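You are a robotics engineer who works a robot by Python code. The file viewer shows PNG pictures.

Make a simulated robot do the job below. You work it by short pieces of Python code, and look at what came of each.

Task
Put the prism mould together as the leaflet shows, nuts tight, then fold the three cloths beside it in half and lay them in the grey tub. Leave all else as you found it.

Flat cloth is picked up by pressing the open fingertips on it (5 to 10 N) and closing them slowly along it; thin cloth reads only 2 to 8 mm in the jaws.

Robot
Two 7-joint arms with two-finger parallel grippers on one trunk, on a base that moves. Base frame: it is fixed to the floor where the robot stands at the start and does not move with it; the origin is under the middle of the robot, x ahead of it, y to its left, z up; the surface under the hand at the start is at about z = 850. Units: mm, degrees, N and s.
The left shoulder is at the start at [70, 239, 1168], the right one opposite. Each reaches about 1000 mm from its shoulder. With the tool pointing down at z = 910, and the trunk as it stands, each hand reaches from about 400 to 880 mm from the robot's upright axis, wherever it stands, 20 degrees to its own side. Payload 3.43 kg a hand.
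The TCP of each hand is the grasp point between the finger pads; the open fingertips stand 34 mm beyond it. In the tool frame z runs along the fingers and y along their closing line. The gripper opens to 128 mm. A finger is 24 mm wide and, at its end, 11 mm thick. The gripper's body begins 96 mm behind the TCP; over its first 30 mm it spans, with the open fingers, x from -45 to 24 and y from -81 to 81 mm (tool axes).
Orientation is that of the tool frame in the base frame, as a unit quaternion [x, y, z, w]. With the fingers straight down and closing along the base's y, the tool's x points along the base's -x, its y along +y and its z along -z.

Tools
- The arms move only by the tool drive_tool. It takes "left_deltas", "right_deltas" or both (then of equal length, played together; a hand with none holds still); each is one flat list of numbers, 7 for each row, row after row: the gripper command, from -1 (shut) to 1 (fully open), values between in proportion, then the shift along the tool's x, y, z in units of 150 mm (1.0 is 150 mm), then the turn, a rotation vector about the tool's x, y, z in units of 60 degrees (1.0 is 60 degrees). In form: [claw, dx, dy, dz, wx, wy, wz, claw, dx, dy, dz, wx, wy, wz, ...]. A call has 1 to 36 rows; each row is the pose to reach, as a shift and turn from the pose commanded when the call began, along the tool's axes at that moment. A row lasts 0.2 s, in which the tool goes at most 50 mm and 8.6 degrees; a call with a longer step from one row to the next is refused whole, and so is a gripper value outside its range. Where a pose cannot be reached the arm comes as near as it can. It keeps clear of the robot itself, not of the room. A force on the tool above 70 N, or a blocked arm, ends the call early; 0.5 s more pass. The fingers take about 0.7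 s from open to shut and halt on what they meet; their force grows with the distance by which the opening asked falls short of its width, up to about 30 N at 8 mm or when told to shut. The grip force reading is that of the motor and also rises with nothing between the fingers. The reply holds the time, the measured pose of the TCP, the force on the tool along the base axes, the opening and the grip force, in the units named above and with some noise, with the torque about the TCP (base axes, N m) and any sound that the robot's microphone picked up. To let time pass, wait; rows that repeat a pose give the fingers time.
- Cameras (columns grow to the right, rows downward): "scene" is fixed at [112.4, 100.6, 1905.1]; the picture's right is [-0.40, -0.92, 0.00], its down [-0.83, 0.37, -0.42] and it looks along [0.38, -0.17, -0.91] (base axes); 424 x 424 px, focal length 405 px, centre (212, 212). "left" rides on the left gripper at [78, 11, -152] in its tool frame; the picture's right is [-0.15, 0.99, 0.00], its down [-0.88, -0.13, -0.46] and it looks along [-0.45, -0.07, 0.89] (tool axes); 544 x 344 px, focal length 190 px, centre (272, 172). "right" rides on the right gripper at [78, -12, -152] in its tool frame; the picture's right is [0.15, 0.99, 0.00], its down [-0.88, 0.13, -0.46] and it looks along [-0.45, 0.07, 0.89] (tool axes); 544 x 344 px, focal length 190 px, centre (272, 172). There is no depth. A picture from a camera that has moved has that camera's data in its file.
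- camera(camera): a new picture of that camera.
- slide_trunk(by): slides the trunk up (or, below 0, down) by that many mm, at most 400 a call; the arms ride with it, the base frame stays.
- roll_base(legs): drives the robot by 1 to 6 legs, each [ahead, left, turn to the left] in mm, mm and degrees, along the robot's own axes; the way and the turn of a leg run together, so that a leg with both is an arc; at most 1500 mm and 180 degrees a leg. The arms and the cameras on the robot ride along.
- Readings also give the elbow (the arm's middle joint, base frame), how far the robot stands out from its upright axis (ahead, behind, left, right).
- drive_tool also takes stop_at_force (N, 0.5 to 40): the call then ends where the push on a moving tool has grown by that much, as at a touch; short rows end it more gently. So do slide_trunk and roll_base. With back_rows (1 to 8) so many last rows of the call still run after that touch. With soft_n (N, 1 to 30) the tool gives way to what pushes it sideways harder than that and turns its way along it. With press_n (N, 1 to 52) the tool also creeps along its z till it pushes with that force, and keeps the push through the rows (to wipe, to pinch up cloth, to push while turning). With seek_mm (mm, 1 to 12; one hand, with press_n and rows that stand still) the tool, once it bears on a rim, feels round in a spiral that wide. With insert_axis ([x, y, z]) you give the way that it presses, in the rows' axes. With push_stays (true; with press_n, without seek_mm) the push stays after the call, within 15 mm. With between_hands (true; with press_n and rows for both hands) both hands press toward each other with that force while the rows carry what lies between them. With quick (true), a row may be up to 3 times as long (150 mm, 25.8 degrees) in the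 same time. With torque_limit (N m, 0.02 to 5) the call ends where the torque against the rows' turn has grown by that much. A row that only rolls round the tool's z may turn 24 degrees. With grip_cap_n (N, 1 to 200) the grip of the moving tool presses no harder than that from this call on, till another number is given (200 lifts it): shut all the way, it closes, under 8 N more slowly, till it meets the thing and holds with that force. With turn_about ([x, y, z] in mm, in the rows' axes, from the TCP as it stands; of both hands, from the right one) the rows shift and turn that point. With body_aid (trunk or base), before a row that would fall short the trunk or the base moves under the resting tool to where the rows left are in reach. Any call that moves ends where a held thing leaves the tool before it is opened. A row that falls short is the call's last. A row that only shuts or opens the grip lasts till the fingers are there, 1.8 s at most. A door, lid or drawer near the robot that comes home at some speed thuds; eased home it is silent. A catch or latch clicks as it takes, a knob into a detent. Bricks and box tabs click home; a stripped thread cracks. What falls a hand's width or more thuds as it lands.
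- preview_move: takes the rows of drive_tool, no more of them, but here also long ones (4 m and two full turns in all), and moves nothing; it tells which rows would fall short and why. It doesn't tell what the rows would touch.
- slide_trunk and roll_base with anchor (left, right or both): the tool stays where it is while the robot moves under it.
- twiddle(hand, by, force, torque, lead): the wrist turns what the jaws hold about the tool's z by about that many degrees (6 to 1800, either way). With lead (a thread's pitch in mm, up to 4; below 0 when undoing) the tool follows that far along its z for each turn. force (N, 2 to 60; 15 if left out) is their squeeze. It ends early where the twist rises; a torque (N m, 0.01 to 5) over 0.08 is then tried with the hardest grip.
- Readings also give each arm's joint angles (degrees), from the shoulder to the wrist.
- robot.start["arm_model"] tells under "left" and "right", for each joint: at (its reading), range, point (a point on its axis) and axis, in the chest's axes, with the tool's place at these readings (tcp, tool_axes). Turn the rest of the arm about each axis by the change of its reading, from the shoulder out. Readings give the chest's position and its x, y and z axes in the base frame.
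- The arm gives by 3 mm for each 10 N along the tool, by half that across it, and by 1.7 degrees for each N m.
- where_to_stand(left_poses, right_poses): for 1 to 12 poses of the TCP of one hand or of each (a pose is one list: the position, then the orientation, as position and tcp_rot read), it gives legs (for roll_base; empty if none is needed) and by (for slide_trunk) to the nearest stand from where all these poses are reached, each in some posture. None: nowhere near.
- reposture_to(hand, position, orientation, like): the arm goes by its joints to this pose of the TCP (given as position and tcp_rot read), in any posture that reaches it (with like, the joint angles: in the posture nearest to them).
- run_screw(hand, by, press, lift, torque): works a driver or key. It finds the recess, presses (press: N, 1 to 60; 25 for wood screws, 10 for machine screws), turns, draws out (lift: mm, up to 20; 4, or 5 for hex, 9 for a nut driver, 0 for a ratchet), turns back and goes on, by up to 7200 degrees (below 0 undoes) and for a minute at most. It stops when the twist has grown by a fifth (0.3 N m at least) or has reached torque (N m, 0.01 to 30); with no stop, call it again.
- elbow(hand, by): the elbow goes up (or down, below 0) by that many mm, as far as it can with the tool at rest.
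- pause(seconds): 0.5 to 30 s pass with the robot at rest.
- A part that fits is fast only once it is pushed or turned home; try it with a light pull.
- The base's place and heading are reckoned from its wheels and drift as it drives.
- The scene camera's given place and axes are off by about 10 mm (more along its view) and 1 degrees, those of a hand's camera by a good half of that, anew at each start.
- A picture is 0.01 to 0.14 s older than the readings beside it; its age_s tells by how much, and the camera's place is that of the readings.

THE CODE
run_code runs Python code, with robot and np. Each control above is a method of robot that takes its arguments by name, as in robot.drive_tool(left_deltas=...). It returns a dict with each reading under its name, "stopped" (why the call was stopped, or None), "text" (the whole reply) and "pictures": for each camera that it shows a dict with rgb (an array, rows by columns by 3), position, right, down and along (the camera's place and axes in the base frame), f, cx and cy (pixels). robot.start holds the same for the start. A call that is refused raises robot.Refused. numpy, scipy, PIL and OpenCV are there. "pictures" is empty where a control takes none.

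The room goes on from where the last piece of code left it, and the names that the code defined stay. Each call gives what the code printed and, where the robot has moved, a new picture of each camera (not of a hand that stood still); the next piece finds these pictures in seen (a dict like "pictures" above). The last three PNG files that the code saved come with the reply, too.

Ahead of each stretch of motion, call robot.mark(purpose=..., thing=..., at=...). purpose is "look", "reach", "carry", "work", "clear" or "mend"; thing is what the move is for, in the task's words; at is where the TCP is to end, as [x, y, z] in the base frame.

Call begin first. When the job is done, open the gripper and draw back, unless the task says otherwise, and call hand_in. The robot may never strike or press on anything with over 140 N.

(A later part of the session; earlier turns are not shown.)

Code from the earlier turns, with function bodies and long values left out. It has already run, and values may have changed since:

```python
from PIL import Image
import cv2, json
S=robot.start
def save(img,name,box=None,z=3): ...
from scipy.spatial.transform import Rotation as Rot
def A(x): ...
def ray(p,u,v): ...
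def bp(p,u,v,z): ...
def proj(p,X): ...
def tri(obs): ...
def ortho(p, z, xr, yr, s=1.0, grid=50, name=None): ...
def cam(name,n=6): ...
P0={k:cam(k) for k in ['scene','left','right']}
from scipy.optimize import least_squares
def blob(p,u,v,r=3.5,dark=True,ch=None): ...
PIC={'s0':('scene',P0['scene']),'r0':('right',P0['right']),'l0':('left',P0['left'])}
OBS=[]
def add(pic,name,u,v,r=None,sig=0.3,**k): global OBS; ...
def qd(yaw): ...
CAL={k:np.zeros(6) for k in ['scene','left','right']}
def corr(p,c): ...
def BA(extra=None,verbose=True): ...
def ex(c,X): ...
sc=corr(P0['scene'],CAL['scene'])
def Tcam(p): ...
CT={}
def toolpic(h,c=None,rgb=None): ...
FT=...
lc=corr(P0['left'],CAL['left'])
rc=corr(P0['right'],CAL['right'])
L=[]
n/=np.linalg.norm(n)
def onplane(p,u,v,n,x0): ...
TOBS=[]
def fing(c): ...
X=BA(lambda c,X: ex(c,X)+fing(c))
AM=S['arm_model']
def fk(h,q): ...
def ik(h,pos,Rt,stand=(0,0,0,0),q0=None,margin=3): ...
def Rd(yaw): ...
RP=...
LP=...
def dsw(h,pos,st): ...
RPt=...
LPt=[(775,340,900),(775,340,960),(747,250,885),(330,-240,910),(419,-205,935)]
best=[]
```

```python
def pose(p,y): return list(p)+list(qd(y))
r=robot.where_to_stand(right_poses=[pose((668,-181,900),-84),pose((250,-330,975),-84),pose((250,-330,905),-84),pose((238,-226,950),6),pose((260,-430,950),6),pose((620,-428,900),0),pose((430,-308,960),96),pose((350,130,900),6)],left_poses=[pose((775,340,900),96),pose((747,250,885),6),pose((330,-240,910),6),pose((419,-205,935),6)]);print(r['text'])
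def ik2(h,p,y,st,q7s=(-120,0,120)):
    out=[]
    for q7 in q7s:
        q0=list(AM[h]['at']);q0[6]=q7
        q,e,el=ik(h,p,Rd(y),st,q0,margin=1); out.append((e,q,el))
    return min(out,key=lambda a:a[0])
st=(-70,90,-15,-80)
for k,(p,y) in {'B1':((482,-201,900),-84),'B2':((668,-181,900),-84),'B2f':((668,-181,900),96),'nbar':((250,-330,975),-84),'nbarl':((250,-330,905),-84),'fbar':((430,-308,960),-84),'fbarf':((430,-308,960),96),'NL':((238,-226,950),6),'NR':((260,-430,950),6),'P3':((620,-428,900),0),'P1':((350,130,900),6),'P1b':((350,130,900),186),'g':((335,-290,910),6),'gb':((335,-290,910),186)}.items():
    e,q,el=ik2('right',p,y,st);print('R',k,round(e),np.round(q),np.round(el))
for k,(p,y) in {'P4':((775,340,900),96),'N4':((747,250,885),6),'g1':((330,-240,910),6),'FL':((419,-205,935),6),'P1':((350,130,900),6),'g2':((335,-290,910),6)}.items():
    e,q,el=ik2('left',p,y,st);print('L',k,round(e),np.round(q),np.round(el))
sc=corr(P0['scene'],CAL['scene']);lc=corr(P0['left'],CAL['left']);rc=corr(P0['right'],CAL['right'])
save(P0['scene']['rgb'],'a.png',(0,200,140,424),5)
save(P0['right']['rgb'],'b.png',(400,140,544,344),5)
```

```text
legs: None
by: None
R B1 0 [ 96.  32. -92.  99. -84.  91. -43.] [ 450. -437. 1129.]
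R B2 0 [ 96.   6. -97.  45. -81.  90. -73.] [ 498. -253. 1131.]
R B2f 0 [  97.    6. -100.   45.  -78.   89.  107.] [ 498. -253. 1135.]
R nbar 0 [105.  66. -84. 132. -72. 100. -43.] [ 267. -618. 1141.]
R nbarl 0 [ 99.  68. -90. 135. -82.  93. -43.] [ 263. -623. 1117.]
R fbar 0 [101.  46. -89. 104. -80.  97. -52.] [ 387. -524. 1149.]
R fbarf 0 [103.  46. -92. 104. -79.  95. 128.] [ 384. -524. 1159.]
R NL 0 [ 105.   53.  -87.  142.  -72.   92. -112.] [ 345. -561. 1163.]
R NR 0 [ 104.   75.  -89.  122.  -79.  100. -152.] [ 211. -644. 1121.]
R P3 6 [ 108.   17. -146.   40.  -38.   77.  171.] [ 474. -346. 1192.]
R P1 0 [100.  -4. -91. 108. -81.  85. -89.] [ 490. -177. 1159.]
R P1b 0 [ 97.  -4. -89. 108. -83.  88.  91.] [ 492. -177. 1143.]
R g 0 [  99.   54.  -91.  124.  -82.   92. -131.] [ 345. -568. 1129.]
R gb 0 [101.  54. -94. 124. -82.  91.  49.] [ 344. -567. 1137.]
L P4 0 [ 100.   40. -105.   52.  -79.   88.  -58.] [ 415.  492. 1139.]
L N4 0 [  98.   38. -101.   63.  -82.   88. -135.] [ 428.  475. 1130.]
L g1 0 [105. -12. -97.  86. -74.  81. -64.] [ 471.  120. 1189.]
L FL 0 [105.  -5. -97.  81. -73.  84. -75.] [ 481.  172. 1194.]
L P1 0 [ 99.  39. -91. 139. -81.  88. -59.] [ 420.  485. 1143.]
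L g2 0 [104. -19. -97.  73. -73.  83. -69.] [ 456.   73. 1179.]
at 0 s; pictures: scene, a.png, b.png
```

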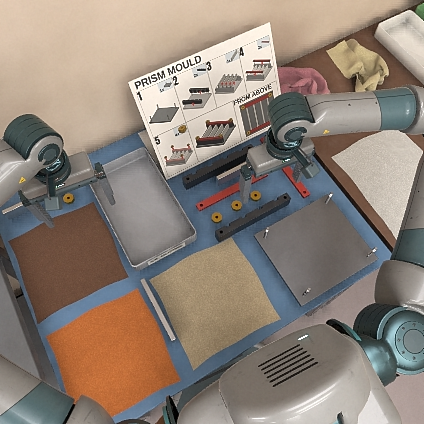

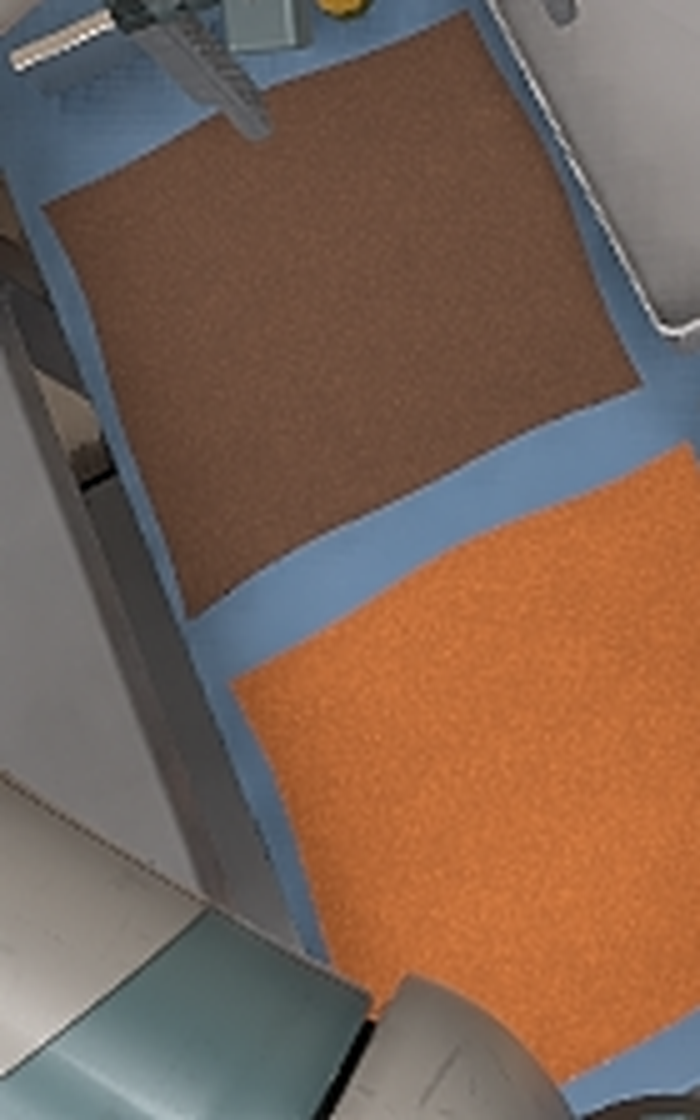

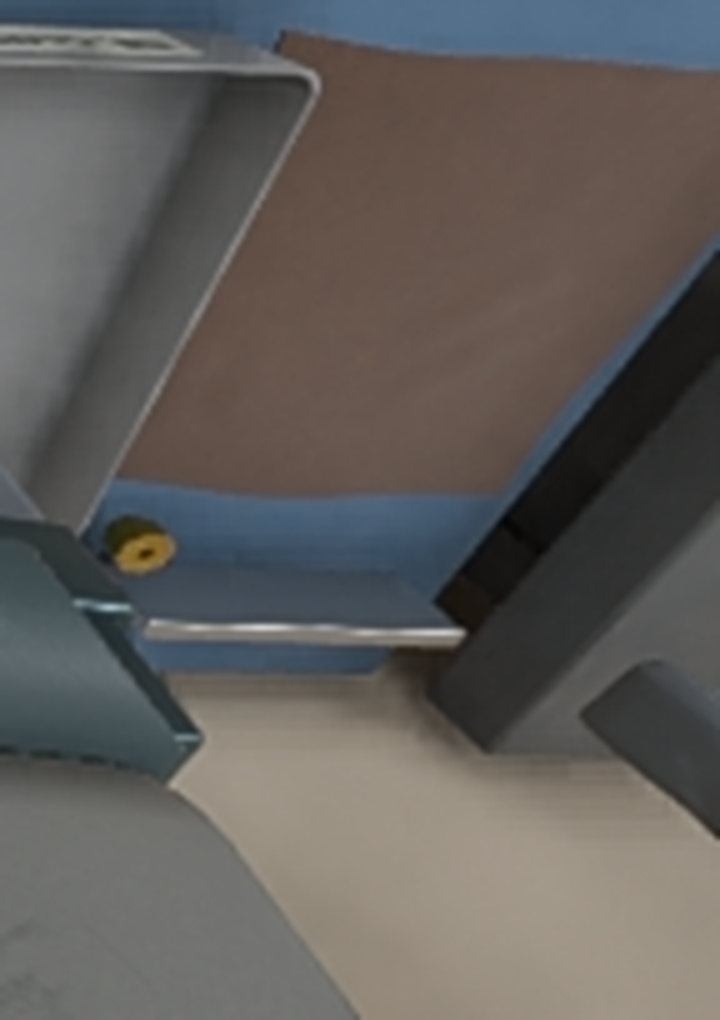

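```python
def leg(dx,dy,dth):
    t=np.radians(dth)
    if abs(t)<1e-6: return [dx,dy,0]
    M=A([[np.sin(t)/t,-(1-np.cos(t))/t],[(1-np.cos(t))/t,np.sin(t)/t]])
    a,l=np.linalg.solve(M,[dx,dy]); return [float(a),float(l),dth]
robot.mark(purpose='reach',thing='the first end bar of the prism mould (stand from where all parts and studs are in reach)',at=[316,-238,1069])
LAST=robot.roll_base(legs=[leg(-82,100,-15)])
print(LAST['text'])
for k,p in LAST['pictures'].items(): print(k,{a:b for a,b in p.items() if a!='rgb'})
```

```text
clock: 2.0
left_position: [525.2, 147.4, 1102.4]
left_tcp_rot: [0.128, 0.992, 0.0, -0.001]
left_force: [0.3, 0.2, 0.9]
left_ft_torque: [-0.04, 0.06, 0.0]
left_grip_width: 128.0
left_grip_force: 0.0
left_joint angles: [111.4, 39.5, -93.3, 103.2, -71.6, 96.2, -115.7]
left_elbow: [426.0, 471.0, 1294.0]
right_position: [318.6, -235.6, 1069.0]
right_tcp_rot: [0.129, 0.992, 0.001, -0.002]
right_force: [-0.1, 0.2, 0.4]
right_ft_torque: [-0.05, -0.02, -0.01]
right_grip_width: 128.0
right_grip_force: 0.2
right_joint angles: [106.8, 48.9, -86.8, 124.4, -71.9, 96.6, -103.0]
right_elbow: [131.0, -514.0, 1258.0]
trunk travel left (down, up): [-648.0, 292.0]
robot x, y, heading: [-83.2, 103.8, -14.5]
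stands out: [630.0, 300.0, 560.0, 610.0]
chest position: [-77.5, 99.2, 1167.6]
chest axes: [[0.9671, -0.2545, -0.0044], [0.2545, 0.9671, 0.0003], [0.0041, -0.0014, 1.0]]
at 2 s; pictures: scene, right, left
```

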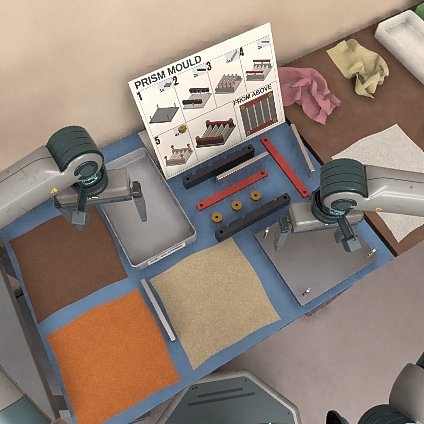

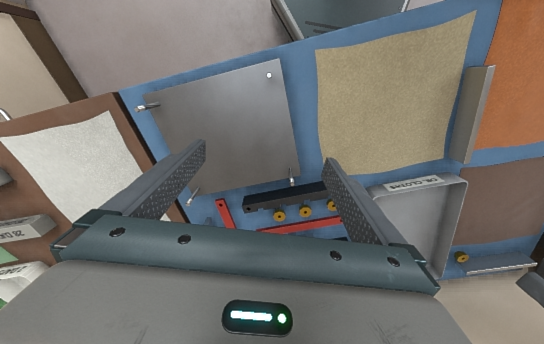

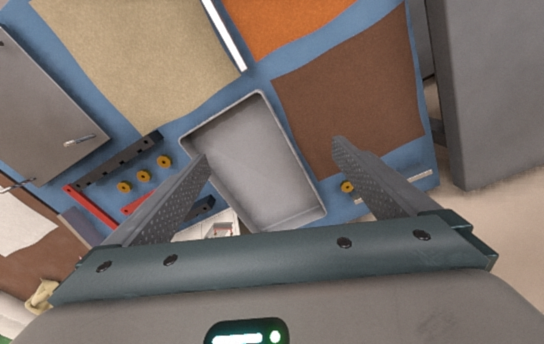

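```python
print(LAST['pictures'].keys())
P1={k:cam(k) for k in ['scene','left','right']}
for k,p in P1.items():
    print(k,{a:b for a,b in p.items() if a!='rgb'}); print(seen[k]['position'])
for h in ['left','right']:
    Rt=Rot.from_quat(LAST[h+'_tcp_rot']).as_matrix(); M,o=Tcam(P1[h])
    print(h,np.round((Rt.T@M).T,4),Rt.T@(o-A(LAST[h+'_position'])))
save(P1['right']['rgb'],'a.png',(120,50,360,250),6.5)
save(P1['left']['rgb'],'b.png',(0,20,240,250),6)
save(P1['scene']['rgb'],'c.png',(120,15,330,250),6)
```

```text
dict_keys([])
scene {'position': array([ 112.4,  100.6, 1905.1]), 'right': array([-0.4027, -0.9153,  0.    ]), 'down': array([-0.8311,  0.3657, -0.419 ]), 'along': array([ 0.3835, -0.1687, -0.908 ]), 'f': 404.8, 'cx': 212.0, 'cy': 212.0, 'age_s': 0.076}
[ 112.4  100.6 1905.1]
left {'position': array([ 454. ,  179.1, 1254.4]), 'right': array([3.916e-01, 9.201e-01, 5.000e-04]), 'down': array([ 0.8202, -0.3493,  0.453 ]), 'along': array([ 0.4171, -0.177 , -0.8915]), 'f': 190.1, 'cx': 272.0, 'cy': 172.0, 'age_s': 0.084}
[ 454.   179.1 1254.4]
right {'position': array([ 240.4, -227.4, 1221.5]), 'right': array([0.1104, 0.9939, 0.0022]), 'down': array([ 0.886 , -0.0994,  0.4529]), 'along': array([ 0.4504, -0.0481, -0.8915]), 'f': 190.1, 'cx': 272.0, 'cy': 172.0, 'age_s': 0.074}
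[ 240.4 -227.4 1221.5]
left [[-0.1452  0.9894 -0.001 ]
 [-0.8811 -0.1298 -0.4548]
 [-0.4501 -0.0651  0.8906]] [  77.21592125   12.54955855 -151.85038718]
right [[ 1.475e-01  9.891e-01 -1.000e-04]
 [-8.800e-01  1.312e-01 -4.565e-01]
 [-4.515e-01  6.740e-02  8.897e-01]] [  78.33973019  -11.84933177 -152.18807447]
at 2 s; pictures: a.png, b.png, c.png
```

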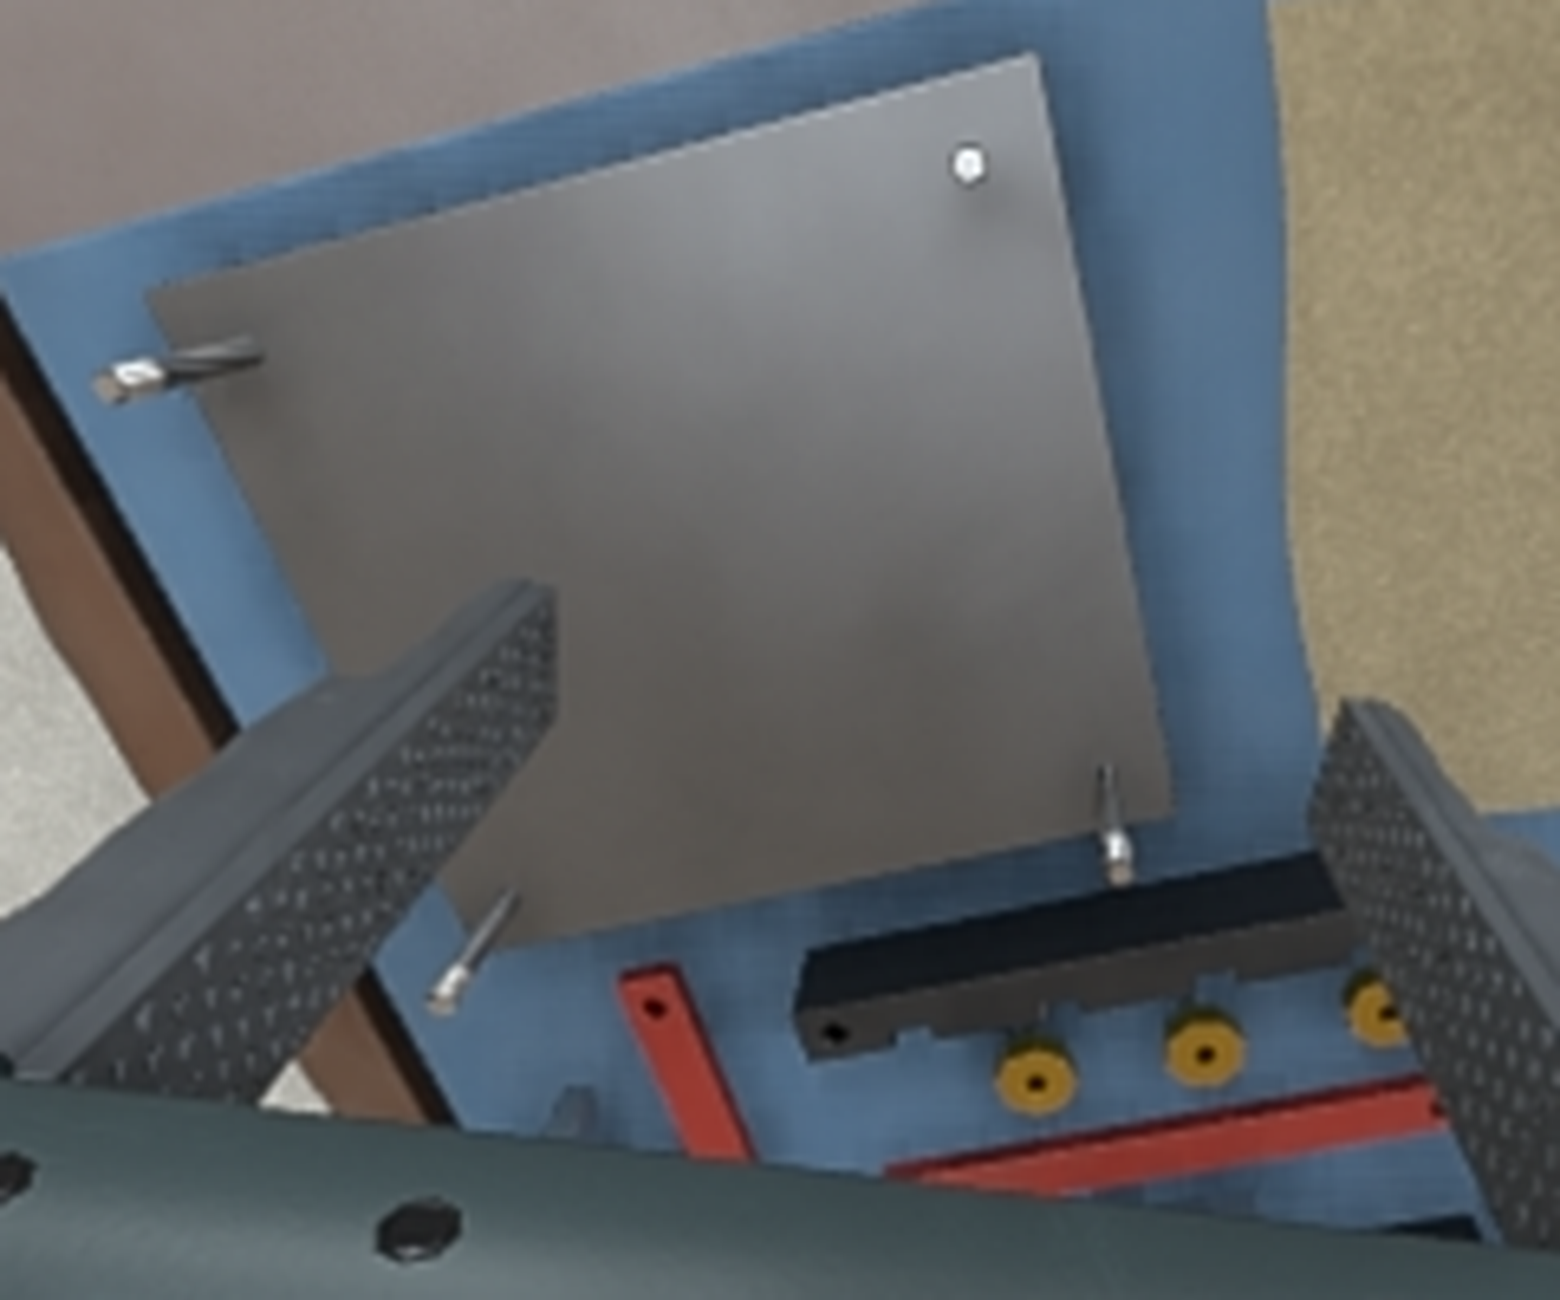

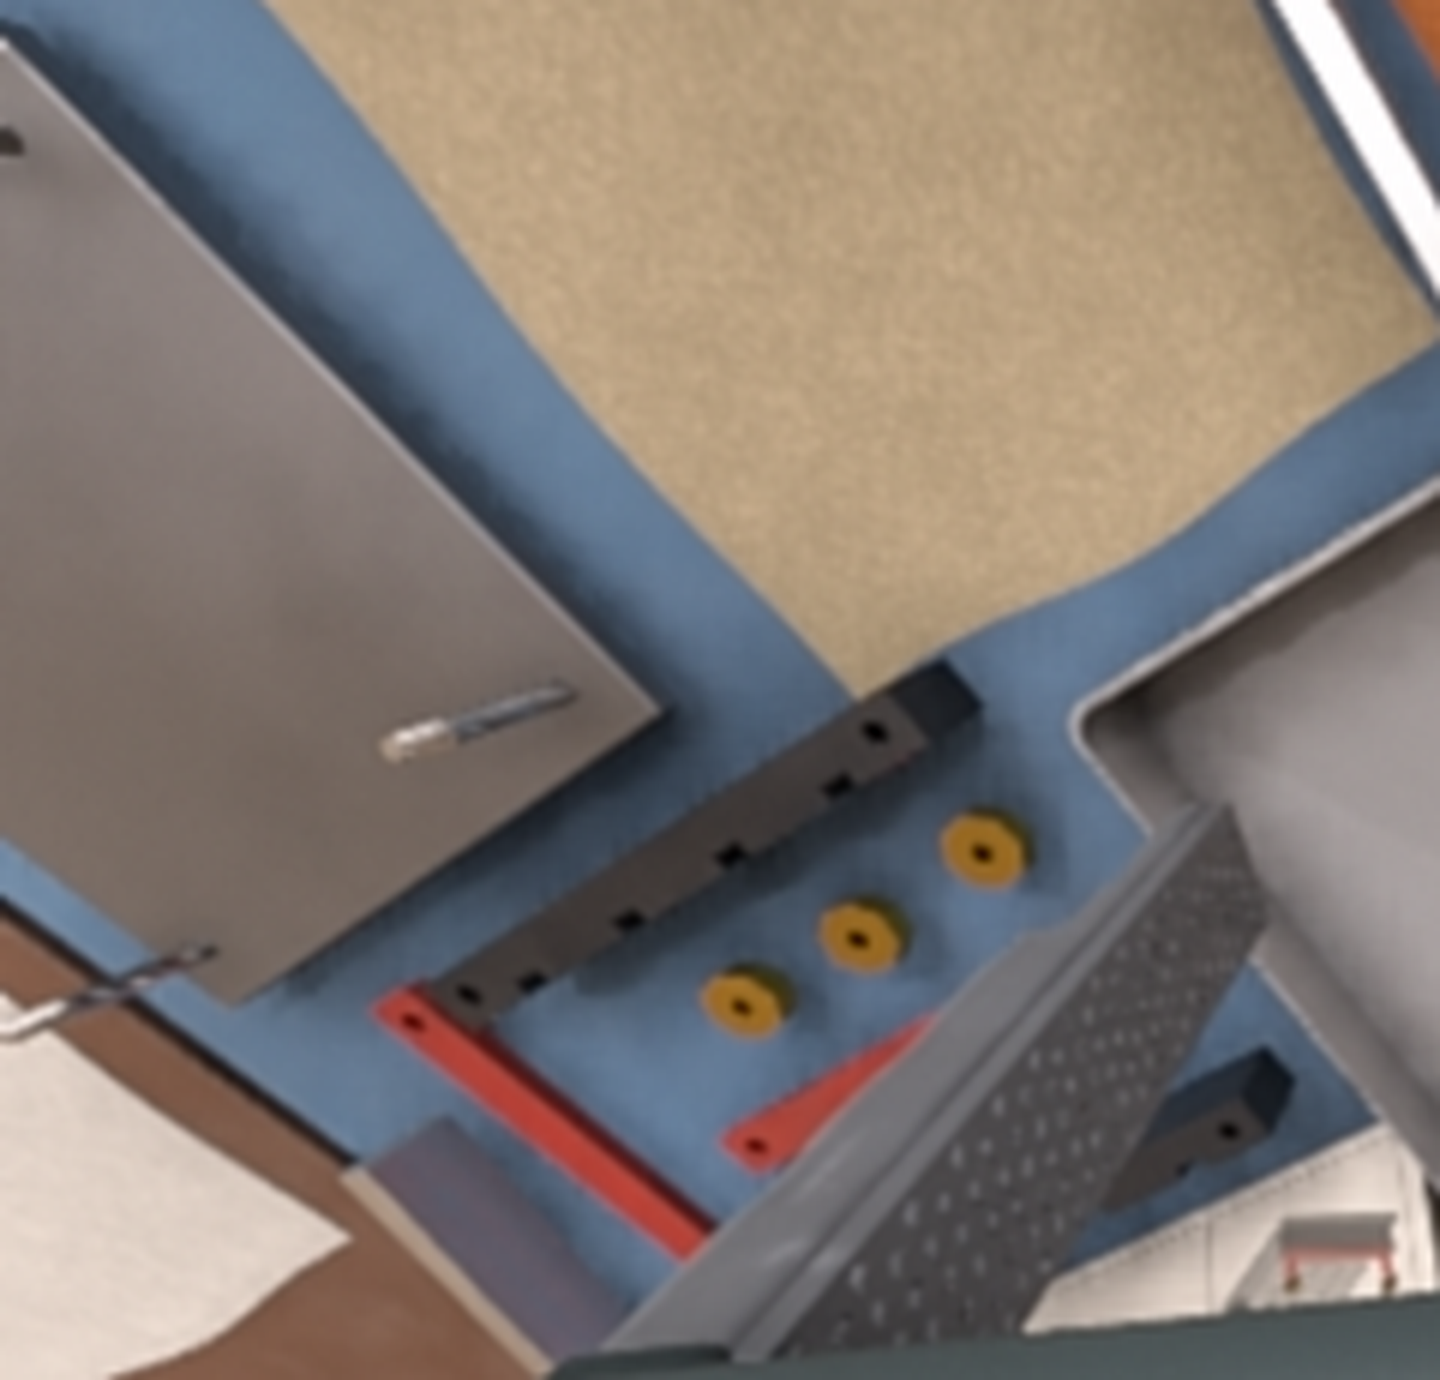

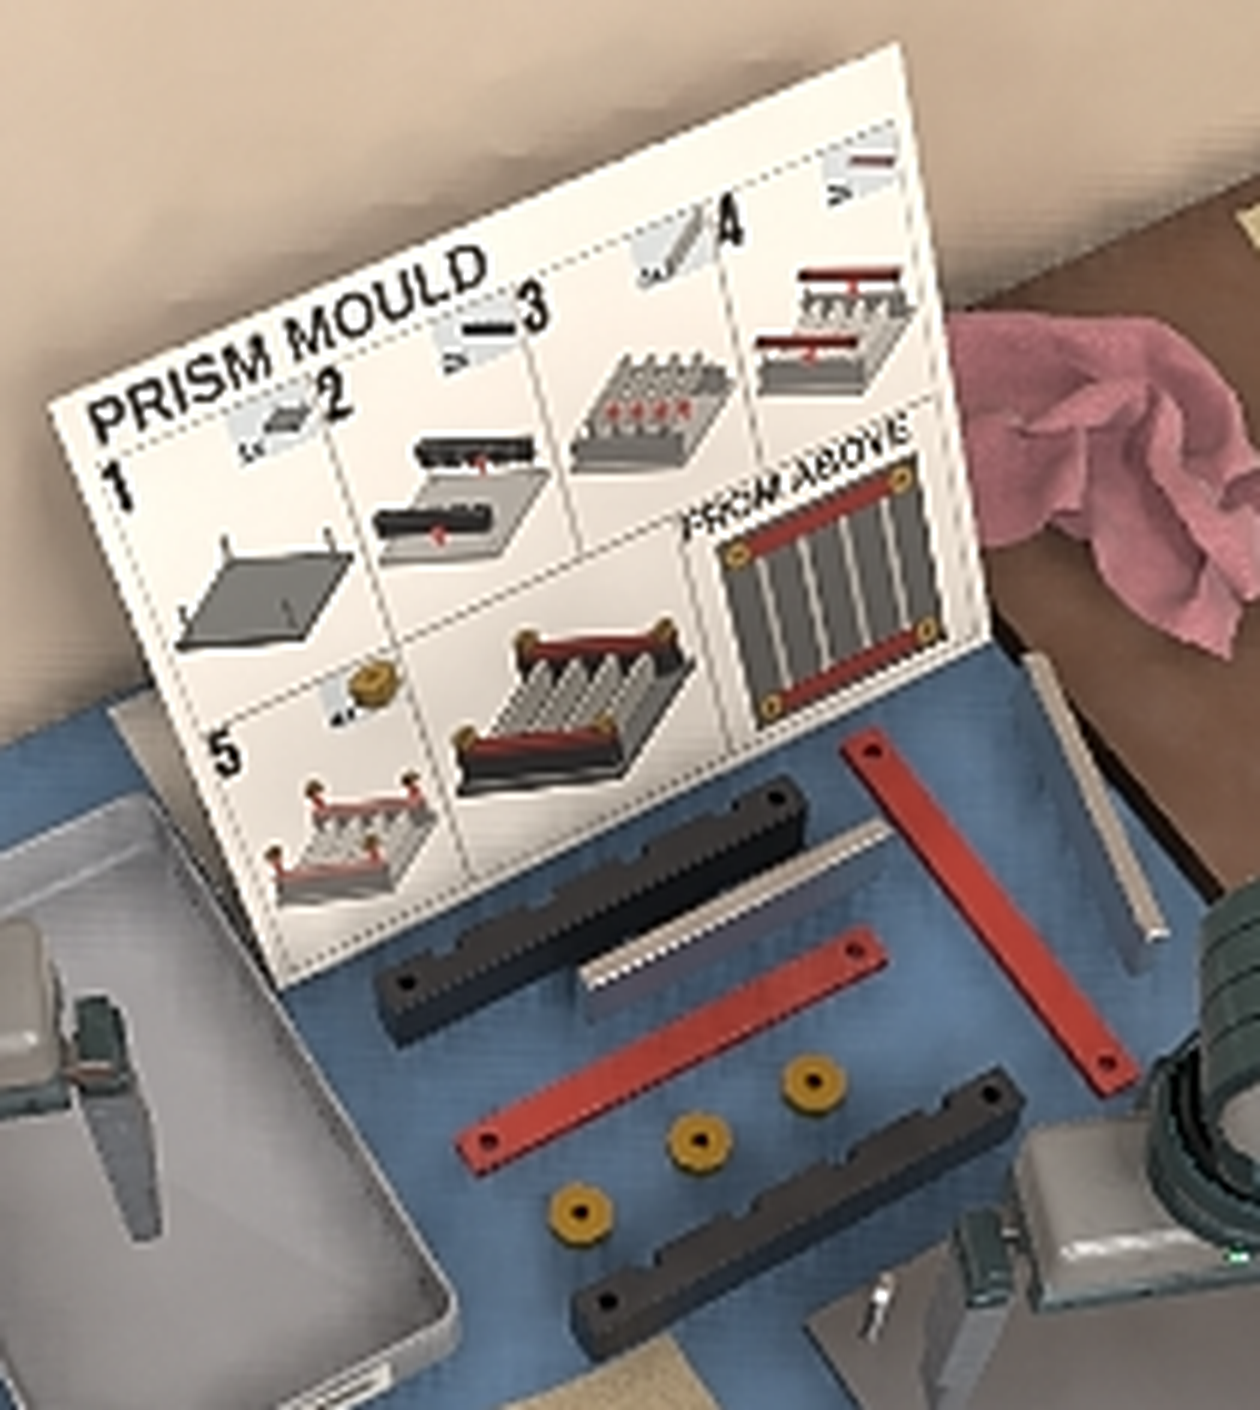

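```python
PIC.update({'s1':('scene',P1['scene']),'r1':('right',P1['right']),'l1':('left',P1['left'])})
for n,u,v in [('B1a',836,1032),('S2n',655,1008),('N3',1036,1083),('N2',1206,1055)]: add('r1',n,120+u/6.5,50+v/6.5,2.8)
add('r1','tNL',120+968/6.5,50+163/6.5,3.5,dark=False)
for n,u,v in [('tNR',108,386),('tFR',441,1003),('tFL',1120,873),('bNR',252,353),('bFR',515,896),('bFL',1104,770),('cNL',1035,54),('cNR',145,294),('cFL',1174,814)]: add('r1',n,120+u/6.5,50+v/6.5,sig=.5)
add('r1','N4',463,258.5,2.2,.6)
for n,u,v in [('B1b',875,732),('B1a',469,993),('S2n',413,1021),('N1',983,852),('N2',858,939),('N3',741,1006),('S1a',756,1145),('B2b',1229,1131)]: add('l1',n,u/6,20+v/6,2.8)
for n,u,v in [('tFL',392,750),('bFL',567,690),('bFR',208,950),('cFL',664,711),('cFR',232,1003)]: add('l1',n,u/6,20+v/6,sig=.5)
for n,u,v in [('B2b',406,982),('B2a',777,798),('S2f',872,750),('S2n',1107,1063),('S1a',854,950),('S1b',488,1141),('B1a',991,1096),('B1b',608,1302),('N1',581,1212),('N2',701,1140),('N3',815,1082)]: add('s1',n,120+u/6,15+v/6,2.5,0.4)
GRP={'r0':'g0','l0':'g0'}   # pictures from another stand of the base
GOFF={'g0':np.zeros(3)}; PO={}
def wpic(k,c=None,g=None,po=None):
    cn,p=PIC[k]; q=corr(p,(CAL if c is None else c)[cn])
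    g=GOFF if g is None else g; po=PO if po is None else po
    if k in po: q=corr(q,po[k])
    if k in GRP:
        o=g[GRP[k]]; Rz=Rot.from_euler('z',o[2],degrees=True).as_matrix()
        q['position']=Rz@q['position']+A([o[0],o[1],0])
        for a in('right','down','along'): q[a]=Rz@q[a]
    return q
def BA(extra=None,verbose=True,show=None,sp=(0.4,0.05)):
    global X
    names=sorted({o[1] for o in OBS}); names=[n for n in names if sum(o[1]==n for o in OBS)>1]
    X0=[X[n] if n in X else tri([(wpic(o[0]),o[2],o[3]) for o in OBS if o[1]==n])[0] for n in names]
    ks=['scene','left','right']; gs=list(GOFF); ps=[k for k in PIC if PIC[k][0]!='scene' and any(o[0]==k for o in OBS)]
    n1=18+3*len(gs); n2=n1+6*len(ps)
    ni={n:i for i,n in enumerate(names)}
    by={k:[o for o in OBS if o[0]==k and o[1] in ni] for k in PIC}; by={k:(A([ni[o[1]] for o in v]).astype(int),A([o[2:4] for o in v]),A([o[4] for o in v])[:,None]) for k,v in by.items() if v}
    def un(x): return {k:x[6*i:6*i+6] for i,k in enumerate(ks)},dict(zip(gs,x[18:n1].reshape(-1,3))),dict(zip(ps,x[n1:n2].reshape(-1,6))),x[n2:].reshape(-1,3)
    def res(x):
        c,g,po,Xa=un(x); r=[]
        for k,(i,uv,s) in by.items(): r.append(((proj(wpic(k,c,g,po),Xa[i])-uv)/s).ravel())
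        r+=[c['scene']/A([8,8,14,.8,.8,.8]),c['left']/A([4,4,6,.5,.5,.5]),c['right']/A([4,4,6,.5,.5,.5])]
        r+=[g[k]/A([4,4,.5]) for k in gs]+[po[k]/A([sp[0]]*3+[sp[1]]*3) for k in ps]
        if extra: r.append(A(extra(c,dict(zip(names,Xa)))))
        return np.concatenate(r)
    x0=np.concatenate([CAL[k] for k in ks]+[GOFF[k] for k in gs]+[PO.get(k,np.zeros(6)) for k in ps]+X0)
    s=least_squares(res,x0,loss='soft_l1',max_nfev=25)
    c,g,po,Xa=un(s.x); CAL.update(c);GOFF.update(g);PO.update(po); X=dict(zip(names,Xa))
    if verbose:
        for k in ks: print(k,np.round(c[k],2))
        print({k:np.round(v,2).tolist() for k,v in g.items()},{k:np.round(v,2).tolist() for k,v in list(po.items())[-3:]})
        for n in names:
            if show is None or n in show: print(n,np.round(X[n],1),' '.join('%s(%.1f,%.1f)'%(o[0],*(proj(wpic(o[0]),X[n])-A(o[2:4]))) for o in OBS if o[1]==n))
    return X
def ex(c,X):
    r=[]
    for g in [['B1a','B1b','B2a','B2b'],['N1','N2','N3','N4'],['S1a','S1b','S2n','S2f'],['tFL','tFR','tNL','tNR'],['cFL','cFR','cNL','cNR','bFL','bFR','bNR'],['tanFL','brNR','brFR','brNL','orFR']]:
        z=A([X[n][2] for n in g]); r+=list((z-z.mean())/0.2)
    L=A([np.linalg.norm(X[a]-X[b]) for a,b in [('B1a','B1b'),('B2a','B2b'),('S1a','S1b'),('S2n','S2f'),('tFL','tFR'),('tNL','tNR')]]); r+=list((L-L.mean())/.1)
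    r+=list((X['tFL']-X['tFR']-X['tNL']+X['tNR'])/.1); r.append((X['tFL']-X['tFR'])@(X['tFL']-X['tNL'])/200/.1)
    for k in('FL','FR','NR'): r+=list((X['t'+k]-X['b'+k])[:2]/.3)
    return r+fing(c)
TOBS.append(('right',A((-12,64,34)),120+1308/6.5,50+812/6.5,.7))
X=BA(ex)
print(np.linalg.norm(X['B1a']-X['B1b']),np.linalg.norm(X['tFL']-X['tNL']),np.round(fing(CAL),1))
```

```text
scene [ 5.59  0.44 14.95 -0.1   0.37 -0.17]
left [ 0.17 -0.68  5.05 -0.42  0.33 -0.27]
right [ 6.78 -0.52 -3.68 -0.05 -0.24  0.07]
{'g0': [-0.62, -0.49, 0.17]} {'l0': [0.01, -0.02, 0.22, -0.01, 0.01, -0.01], 'r1': [-1.05, -0.23, 0.13, 0.02, -0.03, -0.0], 'l1': [-0.38, 0.01, -0.12, 0.0, -0.03, 0.01]}
B1a [ 494.1 -303.7  887.3] r0(-0.1,0.0) s0(0.1,-0.0) r1(-0.2,0.0) l1(-0.1,0.1) s1(0.1,-0.0)
B1b [470.7 -97.5 887.3] r0(0.4,-0.0) l0(0.0,-0.0) s0(-0.3,0.2) l1(0.0,0.1) s1(-0.3,0.2)
B2a [ 680.2 -284.3  887.3] r0(-0.2,0.0) l0(-0.0,-0.0) s1(0.2,-0.0)
B2b [657.  -78.1 887.3] r0(0.2,-0.1) l0(0.2,-0.0) s0(0.0,-0.1) l1(-0.1,-0.1) s1(-0.0,-0.1)
N1 [ 524.3 -109.1  865.5] r0(0.1,0.1) l0(0.0,-0.0) s0(0.1,0.0) l1(-0.1,0.1) s1(0.1,0.0)
N2 [ 535.7 -175.6  865.5] r0(0.1,-0.1) l0(-0.0,0.1) s0(0.0,0.0) r1(0.2,-0.0) l1(-0.1,0.1) s1(0.0,0.0)
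N3 [ 542.3 -238.3  865.5] r0(0.1,0.0) l0(-0.1,-0.0) s0(0.1,0.0) r1(0.1,0.1) l1(-0.0,0.0) s1(0.1,0.0)
N4 [746.7 251.1 865.5] r0(-0.1,-0.1) l0(-0.2,-0.1) s0(-0.1,-0.2) r1(0.3,0.3)
S1a [ 602.1 -291.3  857.8] r0(-0.2,-0.1) l0(-0.2,0.2) l1(-0.0,0.1) s1(0.1,0.0)
S1b [578.2 -85.2 857.9] l0(0.2,-0.1) s0(-0.2,0.1) s1(-0.2,0.1)
S2f [ 703.9 -351.9  857.9] r0(-0.1,0.4) l0(0.1,0.1) s1(-0.3,-0.1)
S2n [ 497.6 -374.2  857.9] r0(0.1,-0.1) s0(0.0,0.2) r1(-0.1,-0.1) l1(-0.3,-0.1) s1(0.0,0.2)
bFL [ 418.  -205.6  860.3] s0(0.3,-0.2) l0(0.2,-0.3) r1(-0.6,-0.2) l1(0.4,-0.1)
bFR [ 443.  -412.1  860.3] s0(-0.0,-0.7) r0(-0.9,0.2) r1(-1.0,-0.3) l1(1.3,-0.4)
bNR [ 263.1 -448.3  830.8] s0(0.6,0.1) r1(0.3,-0.5)
brFR [715.3 192.1 849.4] s0(-0.4,-0.1) l0(-0.5,0.1)
brNL [442.7 416.8 849.4] s0(-0.0,-0.0) l0(-0.0,0.2)
brNR [466.3 170.4 849.4] r0(0.5,0.5) s0(0.8,-0.5) l0(-0.2,-0.0)
cFL [ 436.3 -181.6  859.7] r0(-0.3,0.1) l0(0.6,-0.1) s0(-0.2,-0.3) r1(0.3,-0.7) l1(-0.1,-0.2)
cFR [ 463.5 -432.5  856.6] r0(-0.3,-0.9) l1(0.8,-0.2)
cNL [ 215.5 -207.   861.7] s0(-0.1,-0.1) r1(0.3,0.0)
cNR [ 244.7 -471.5  837.9] s0(0.7,-0.1) r1(-0.7,0.4)
orFR [428.6 159.2 849.4] s0(-0.4,-0.6) l0(-0.3,-0.1)
tFL [ 418.  -206.4  924.6] r0(-0.8,-0.7) s0(0.4,0.2) r1(-0.7,-0.6) l1(-0.5,0.3)
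tFR [ 443.2 -412.2  919.9] r0(0.6,0.9) s0(-0.1,-0.1) r1(-0.3,-0.6)
tNL [ 237.9 -228.2  919.9] s0(0.4,-0.1) r1(-1.5,0.0)
tNR [ 263.1 -434.4  916.1] s0(-1.3,-0.0) r1(2.0,0.7)
tanFL [437.1 123.9 849.4] r0(-1.0,0.8) s0(-0.8,1.1) l0(-0.3,-0.1)
207.5533639009932 181.44269399615624 [ 0.7  0.6  0.8 -2.4  0.6  1.4  0.1  0.6  0.4  0.3  0.9 -0.3  0.  -0.8
  0.9  0.8]
at 2 s; pictures: none, as the robot has not moved
```

```python
for n,z in [('bNR',861),('cNR',861),('tNR',924),('tNL',924),('cNL',861),('tFR',924)]:
    o=[o for o in OBS if o[0]=='r1' and o[1]==n][0]; X[n]=bp(wpic('r1'),o[2],o[3],z)
X=BA(ex); X=BA(ex,show=[])
print(np.linalg.norm(X['B1a']-X['B1b']),np.linalg.norm(X['tFL']-X['tNL']),np.round(fing(CAL),1))
for n in X: print(n,np.round(X[n],1))
```

```text
scene [ 8.    1.82 16.15 -0.03  0.14 -0.29]
left [ 0.15 -0.15  4.92 -0.27  0.42 -0.4 ]
right [ 7.24 -0.27 -3.99 -0.08 -0.21 -0.03]
{'g0': [-0.01, 0.22, 0.23]} {'l0': [-0.01, -0.04, 0.01, 0.01, -0.0, 0.01], 'r1': [0.02, -0.05, -0.13, 0.0, 0.0, -0.0], 'l1': [0.03, 0.1, 0.03, -0.01, 0.0, -0.01]}
B1a [ 495.3 -301.3  887.8] r0(0.0,-0.0) s0(0.0,-0.0) r1(-0.0,0.0) l1(-0.0,-0.0) s1(0.0,-0.0)
B1b [471.5 -96.4 887.8] r0(-0.0,-0.0) l0(-0.1,0.0) s0(-0.1,0.1) l1(0.0,0.1) s1(-0.1,0.1)
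B2a [ 681.2 -281.1  887.8] r0(0.1,0.0) l0(0.0,-0.0) s1(0.1,0.1)
B2b [657.5 -76.1 887.8] r0(-0.0,-0.1) l0(0.1,0.0) s0(0.1,-0.1) l1(-0.0,-0.0) s1(0.1,-0.1)
N1 [ 525.1 -107.3  865.9] r0(0.0,0.1) l0(0.1,-0.0) s0(0.1,0.0) l1(0.0,0.0) s1(0.1,0.0)
N2 [ 536.6 -173.6  866. ] r0(-0.0,-0.1) l0(0.0,0.1) s0(0.1,0.0) r1(0.0,-0.0) l1(0.0,0.1) s1(0.1,0.0)
N3 [ 543.4 -236.3  865.9] r0(0.1,0.0) l0(-0.0,-0.0) s0(0.1,0.0) r1(0.1,0.0) l1(-0.0,0.1) s1(0.1,0.0)
N4 [746.1 253.6 865.9] r0(0.0,-0.1) l0(-0.1,0.0) s0(-0.1,-0.0) r1(0.1,-0.0)
S1a [ 603.2 -288.8  857.9] r0(-0.0,-0.2) l0(0.0,0.1) l1(0.1,0.1) s1(0.1,0.1)
S1b [579.1 -83.9 857.9] l0(0.0,0.0) s0(0.0,0.0) s1(0.0,0.1)
S2f [ 704.7 -349.2  857.9] r0(-0.1,0.1) l0(-0.0,-0.1) s1(-0.1,0.1)
S2n [ 499.7 -372.4  857.9] r0(0.1,0.1) s0(0.1,0.0) r1(0.0,0.1) l1(-0.1,-0.0) s1(0.1,0.1)
bFL [ 419.4 -203.3  862.1] s0(0.1,-0.3) l0(0.1,-0.3) r1(-0.4,0.3) l1(0.3,-0.1)
bFR [ 443.4 -408.2  862.1] s0(-0.1,-0.4) r0(-0.3,-0.3) r1(-0.4,-0.3) l1(0.7,-0.8)
bNR [ 262.5 -429.4  862.1] s0(-0.1,-0.3) r1(0.2,-0.3)
brFR [714.9 195.  849.3] s0(-0.6,0.2) l0(-0.2,0.1)
brNL [441.4 418.4 849.3] s0(-0.1,0.4) l0(-0.1,0.1)
brNR [466.  172.  849.3] r0(0.4,0.3) s0(0.7,-0.3) l0(0.1,-0.0)
cFL [ 437.4 -179.6  862. ] r0(-0.1,0.3) l0(-0.1,-0.1) s0(-0.2,-0.5) r1(0.4,-0.1) l1(-0.5,-0.1)
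cFR [ 465.5 -426.4  862. ] r0(0.5,-0.1) l1(-0.3,0.4)
cNL [ 216.1 -205.9  862.1] s0(0.1,0.2) r1(0.0,0.1)
cNR [ 244.9 -453.6  862.1] s0(-0.4,0.0) r1(-0.2,-0.0)
orFR [428.2 160.6 849.3] s0(-0.4,-0.3) l0(-0.1,-0.1)
tFL [ 419.4 -203.3  925.4] r0(0.0,-0.3) s0(-0.2,0.2) r1(-0.0,-0.3) l1(0.2,0.0)
tFR [ 443.4 -408.2  925.4] r0(-0.2,0.3) s0(0.2,-0.3) r1(-0.3,0.3)
tNL [ 238.6 -224.5  925.4] s0(0.1,0.0) r1(0.0,-0.1)
tNR [ 262.5 -429.4  925.4] s0(-0.4,0.1) r1(0.2,0.2)
tanFL [436.9 125.4 849.3] r0(-1.0,0.6) s0(-0.8,1.4) l0(-0.1,-0.2)
scene [ 8.    1.82 16.13 -0.03  0.14 -0.28]
left [ 0.15 -0.15  4.92 -0.28  0.42 -0.4 ]
right [ 7.24 -0.28 -4.   -0.08 -0.21 -0.02]
{'g0': [-0.01, 0.21, 0.23]} {'l0': [-0.01, -0.04, 0.01, 0.01, -0.0, 0.01], 'r1': [0.02, -0.05, -0.13, 0.0, 0.0, -0.0], 'l1': [0.02, 0.1, 0.03, -0.01, 0.0, -0.01]}
206.321165775212 182.0877376623333 [ 0.1  0.   0.2 -3.  -0.3  1.1 -0.2  0.3  0.1  0.1  0.5 -0.2 -0.4 -0.6
  0.1  0.5]
B1a [ 495.3 -301.3  887.8]
B1b [471.5 -96.4 887.7]
B2a [ 681.2 -281.1  887.8]
B2b [657.5 -76.2 887.8]
N1 [ 525.1 -107.4  865.9]
N2 [ 536.6 -173.7  865.9]
N3 [ 543.4 -236.3  865.9]
N4 [746.1 253.6 865.9]
S1a [ 603.2 -288.9  857.9]
S1b [579.1 -84.  857.9]
S2f [ 704.7 -349.2  857.9]
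S2n [ 499.6 -372.4  857.9]
bFL [ 419.4 -203.3  862.1]
bFR [ 443.4 -408.2  862.1]
bNR [ 262.5 -429.4  862.1]
brFR [714.9 195.  849.3]
brNL [441.4 418.4 849.3]
brNR [466.  172.  849.3]
cFL [ 437.4 -179.6  862. ]
cFR [ 465.5 -426.5  862. ]
cNL [ 216.1 -205.9  862.1]
cNR [ 244.9 -453.6  862.1]
orFR [428.2 160.6 849.3]
tFL [ 419.4 -203.3  925.4]
tFR [ 443.4 -408.3  925.4]
tNL [ 238.6 -224.5  925.4]
tNR [ 262.5 -429.4  925.4]
tanFL [436.9 125.3 849.3]
at 2 s; pictures: none, as the robot has not moved
```

```python
from scipy.ndimage import gaussian_filter1d
YAW={'left':-15.,'right':-15.}; GW={'left':128.,'right':128.}
def cur(h): return A(LAST[h+'_position']),Rot.from_quat(LAST[h+'_tcp_rot']).as_matrix()
def yawof(R_,ref):
    y=np.degrees(np.arctan2(-R_[1,0],-R_[0,0])); return y+360*np.round((ref-y)/360)
def upd(r):
    global LAST
    LAST=r
def Rfull(v): # yaw, tilt about base x, tilt about base y
    return Rot.from_rotvec([v[1],v[2],0],degrees=True).as_matrix()@Rd(v[0])
def state(h):
    p,R_=cur(h); y=yawof(R_,YAW[h]); t=Rot.from_matrix(R_@Rd(y).T).as_rotvec(degrees=True)
    return np.r_[p,y,t[0],t[1],GW[h]]
def dense(h,wps,v,w,rnd):
    # wps: (pos or None, yaw or None, width or None[, speed[, tilt]])
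    s=state(h); pts=[s]; T=[0]
    for wp in wps:
        n=pts[-1].copy()
        if wp[0] is not None: n[:3]=wp[0]
        if len(wp)>1 and wp[1] is not None: n[3]=wp[1]; n[4:6]=0
        if len(wp)>2 and wp[2] is not None: n[6]=wp[2]
        vv=wp[3] if len(wp)>3 and wp[3] else v
        if len(wp)>4: n[4:6]=wp[4]
        d=n-pts[-1]; T.append(T[-1]+max(np.linalg.norm(d[:3])/vv,np.linalg.norm(d[3:6])/w,abs(d[6])/35,0.02)); pts.append(n)
    return A(T),A(pts)
def sample(T,pts,N,rnd):
    pad=2*rnd; t=np.linspace(-pad-3,T[-1]+pad+3,4000)
    D=np.stack([np.interp(t,T,pts[:,i]) for i in range(7)],1)
    if rnd: D=gaussian_filter1d(D,rnd/(t[1]-t[0]),axis=0,mode='nearest',truncate=2)
    ts=np.linspace(-pad*.6,T[-1]+pad*.6,N+1)[1:]
    out=np.stack([np.interp(ts,t,D[:,i]) for i in range(7)],1); out[-1]=pts[-1]; return out
def torows(h,Q):
    p0,R0=cur(h); y0=state(h)[3]; rows=[]
    for q in Q:
        rv=Rot.from_matrix(R0.T@Rfull(q[3:6])).as_rotvec(degrees=True); want=-(q[3]-y0)
        if abs(want)>90 and abs(rv[2]-want)>180: n=np.linalg.norm(rv); rv=rv*(1-360/n)
        rows+=[float(np.clip(q[6]/64-1,-1,1))]+list(R0.T@(q[:3]-p0)/150)+list(rv/60)
    return [float(x) for x in rows]
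def show(r=None):
    r=r or LAST
    for h in MOVED:
        s=state(h); print(h,'pos',r[h+'_position'],'yaw %.2f tilt %.2f %.2f'%tuple(s[3:6]),'F',r[h+'_force'],'T',r[h+'_ft_torque'],'w',r[h+'_grip_width'],r[h+'_grip_force'],'q',r[h+'_joint angles'])
    ex_={k:v for k,v in r.items() if not k.startswith(('left_','right_')) and k not in('text','pictures','trunk travel left (down, up)','robot x, y, heading','stands out','chest axes')}
    print(ex_)
MOVED=['right']
def go(right=None,left=None,v=42,w=7.8,rnd=0.6,hold=0,preview=False,quiet=False,**kw):
    global MOVED
    W={h:x for h,x in(('right',right),('left',left)) if x}
    TP={h:dense(h,x,v,w,rnd) for h,x in W.items()}
    N=max(1,int(np.ceil(max(t[0][-1] for t in TP.values())+2.4*rnd)))
    Q={h:sample(*TP[h],N,rnd) for h in W}
    Q={h:np.vstack([q]+[q[-1:]]*hold) for h,q in Q.items()}
    args={h+'_deltas':torows(h,Q[h]) for h in W}
    if preview:
        print(N+hold,'rows:',robot.preview_move(**args)['text']); return Q
    r=robot.drive_tool(**args,**kw); upd(r); MOVED=list(W)
    for h in W:
        GW[h]=Q[h][-1][6]; YAW[h]=yawof(cur(h)[1],Q[h][-1][3])
    if not quiet: show()
    return r
def safe(right=None,left=None,**kw):
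    k2={k:v for k,v in kw.items() if k in('v','w','rnd','hold')}
    import io,contextlib
    b=io.StringIO()
    with contextlib.redirect_stdout(b): go(right,left,preview=True,**k2)
    if 'every row is in reach' not in b.getvalue(): raise Exception(b.getvalue())
    return go(right,left,**kw)
TH=6.68
B1c=(X['B1a']+X['B1b'])/2
robot.mark(purpose='reach',thing='first end bar of the prism mould',at=[B1c[0],B1c[1],892])
safe(right=[((B1c[0],B1c[1],950),TH-90,42)]);
```

```text
right pos [482.6, -198.0, 950.9] yaw -83.19 tilt -0.07 -0.25 F [0.1, 0.0, 1.1] T [0.0, 0.02, -0.02] w 42.1 0.2 q [97.2, 31.9, -97.2, 98.2, -84.9, 85.6, -45.8]
{'stopped': None, 'clock': 5.6, "right joints allow a turn about the tool's z of": [220.0, -120.0], 'chest position': [-77.1, 99.7, 1167.6]}
at 6 s; pictures: scene, right
```

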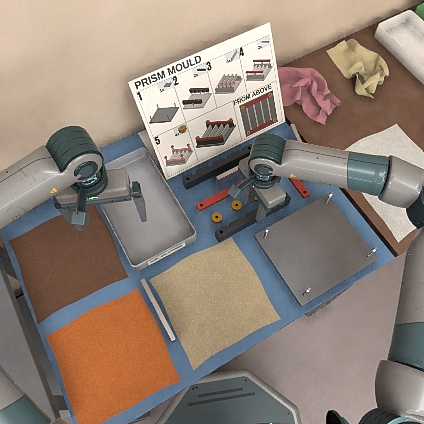

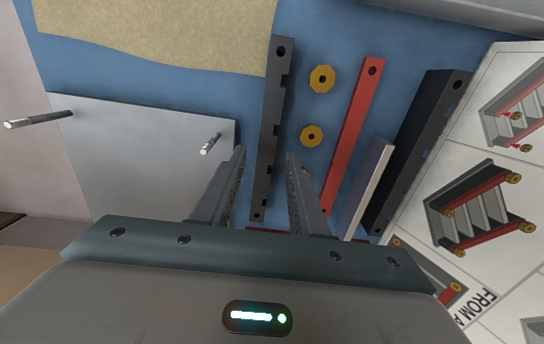

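```python
def newpic(k,h='right',n=6):
    PIC[k]=(h,cam(h,n)); return wpic(k)
def auto(k,names,d=8.5,dark=True,sig=0.25):
    p=wpic(k)
    for n in names:
        uv=proj(p,X[n]); w=(X[n]-p['position'])@p['along']; r=max(2.8,190*d/2/w*1.35+1.2)
        u,v=blob(p,uv[0],uv[1],r,dark); add(k,n,u,v,sig=sig); print(n,np.round(A([u,v])-uv,2),end='; ')
    print()
def crops(p,pts,name,r=14,z=14,cols=4,marks=True):
    tiles=[]
    for lab,P in pts.items():
        uv=proj(p,P) if len(P)==3 else A(P)
        u0,v0=int(round(uv[0]))-r,int(round(uv[1]))-r
        im=np.array(Image.fromarray(p['rgb']).crop((u0,v0,u0+2*r,v0+2*r)).resize((2*r*z,2*r*z),Image.BICUBIC))
        c=((uv-A([u0,v0]))*z).round().astype(int)
        if marks: cv2.drawMarker(im,(int(c[0]),int(c[1])),(0,255,0),cv2.MARKER_CROSS,14,1)
        cv2.putText(im,'%s %.1f %.1f'%(lab,*uv),(4,16),0,.55,(255,255,0),1); tiles.append(im)
    cols=min(cols,len(tiles))
    while len(tiles)%cols: tiles.append(np.zeros_like(tiles[0]))
    Image.fromarray(np.vstack([np.hstack(tiles[i:i+cols]) for i in range(0,len(tiles),cols)])).save(name)
p=newpic('r2')
auto('r2',['B1a','B1b','N1','N2','S1a','S1b','B2a','B2b'])
crops(p,{n:X[n] for n in ['B1a','B1b','tFL','tNL','bFL','cFL','cNL','B2a']},'a.png')
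save(p['rgb'],'b.png',(180,20,480,260),5)
```

```text
B1a [-1.03  0.47]; B1b [-1.42  0.7 ]; N1 [-1.27  0.56]; N2 [-0.98  0.55]; S1a [-0.49 -0.14]; S1b [-1.07  0.5 ]; B2a [-0.93  0.45]; B2b [-0.85  0.64];
at 6 s; pictures: a.png, b.png
```

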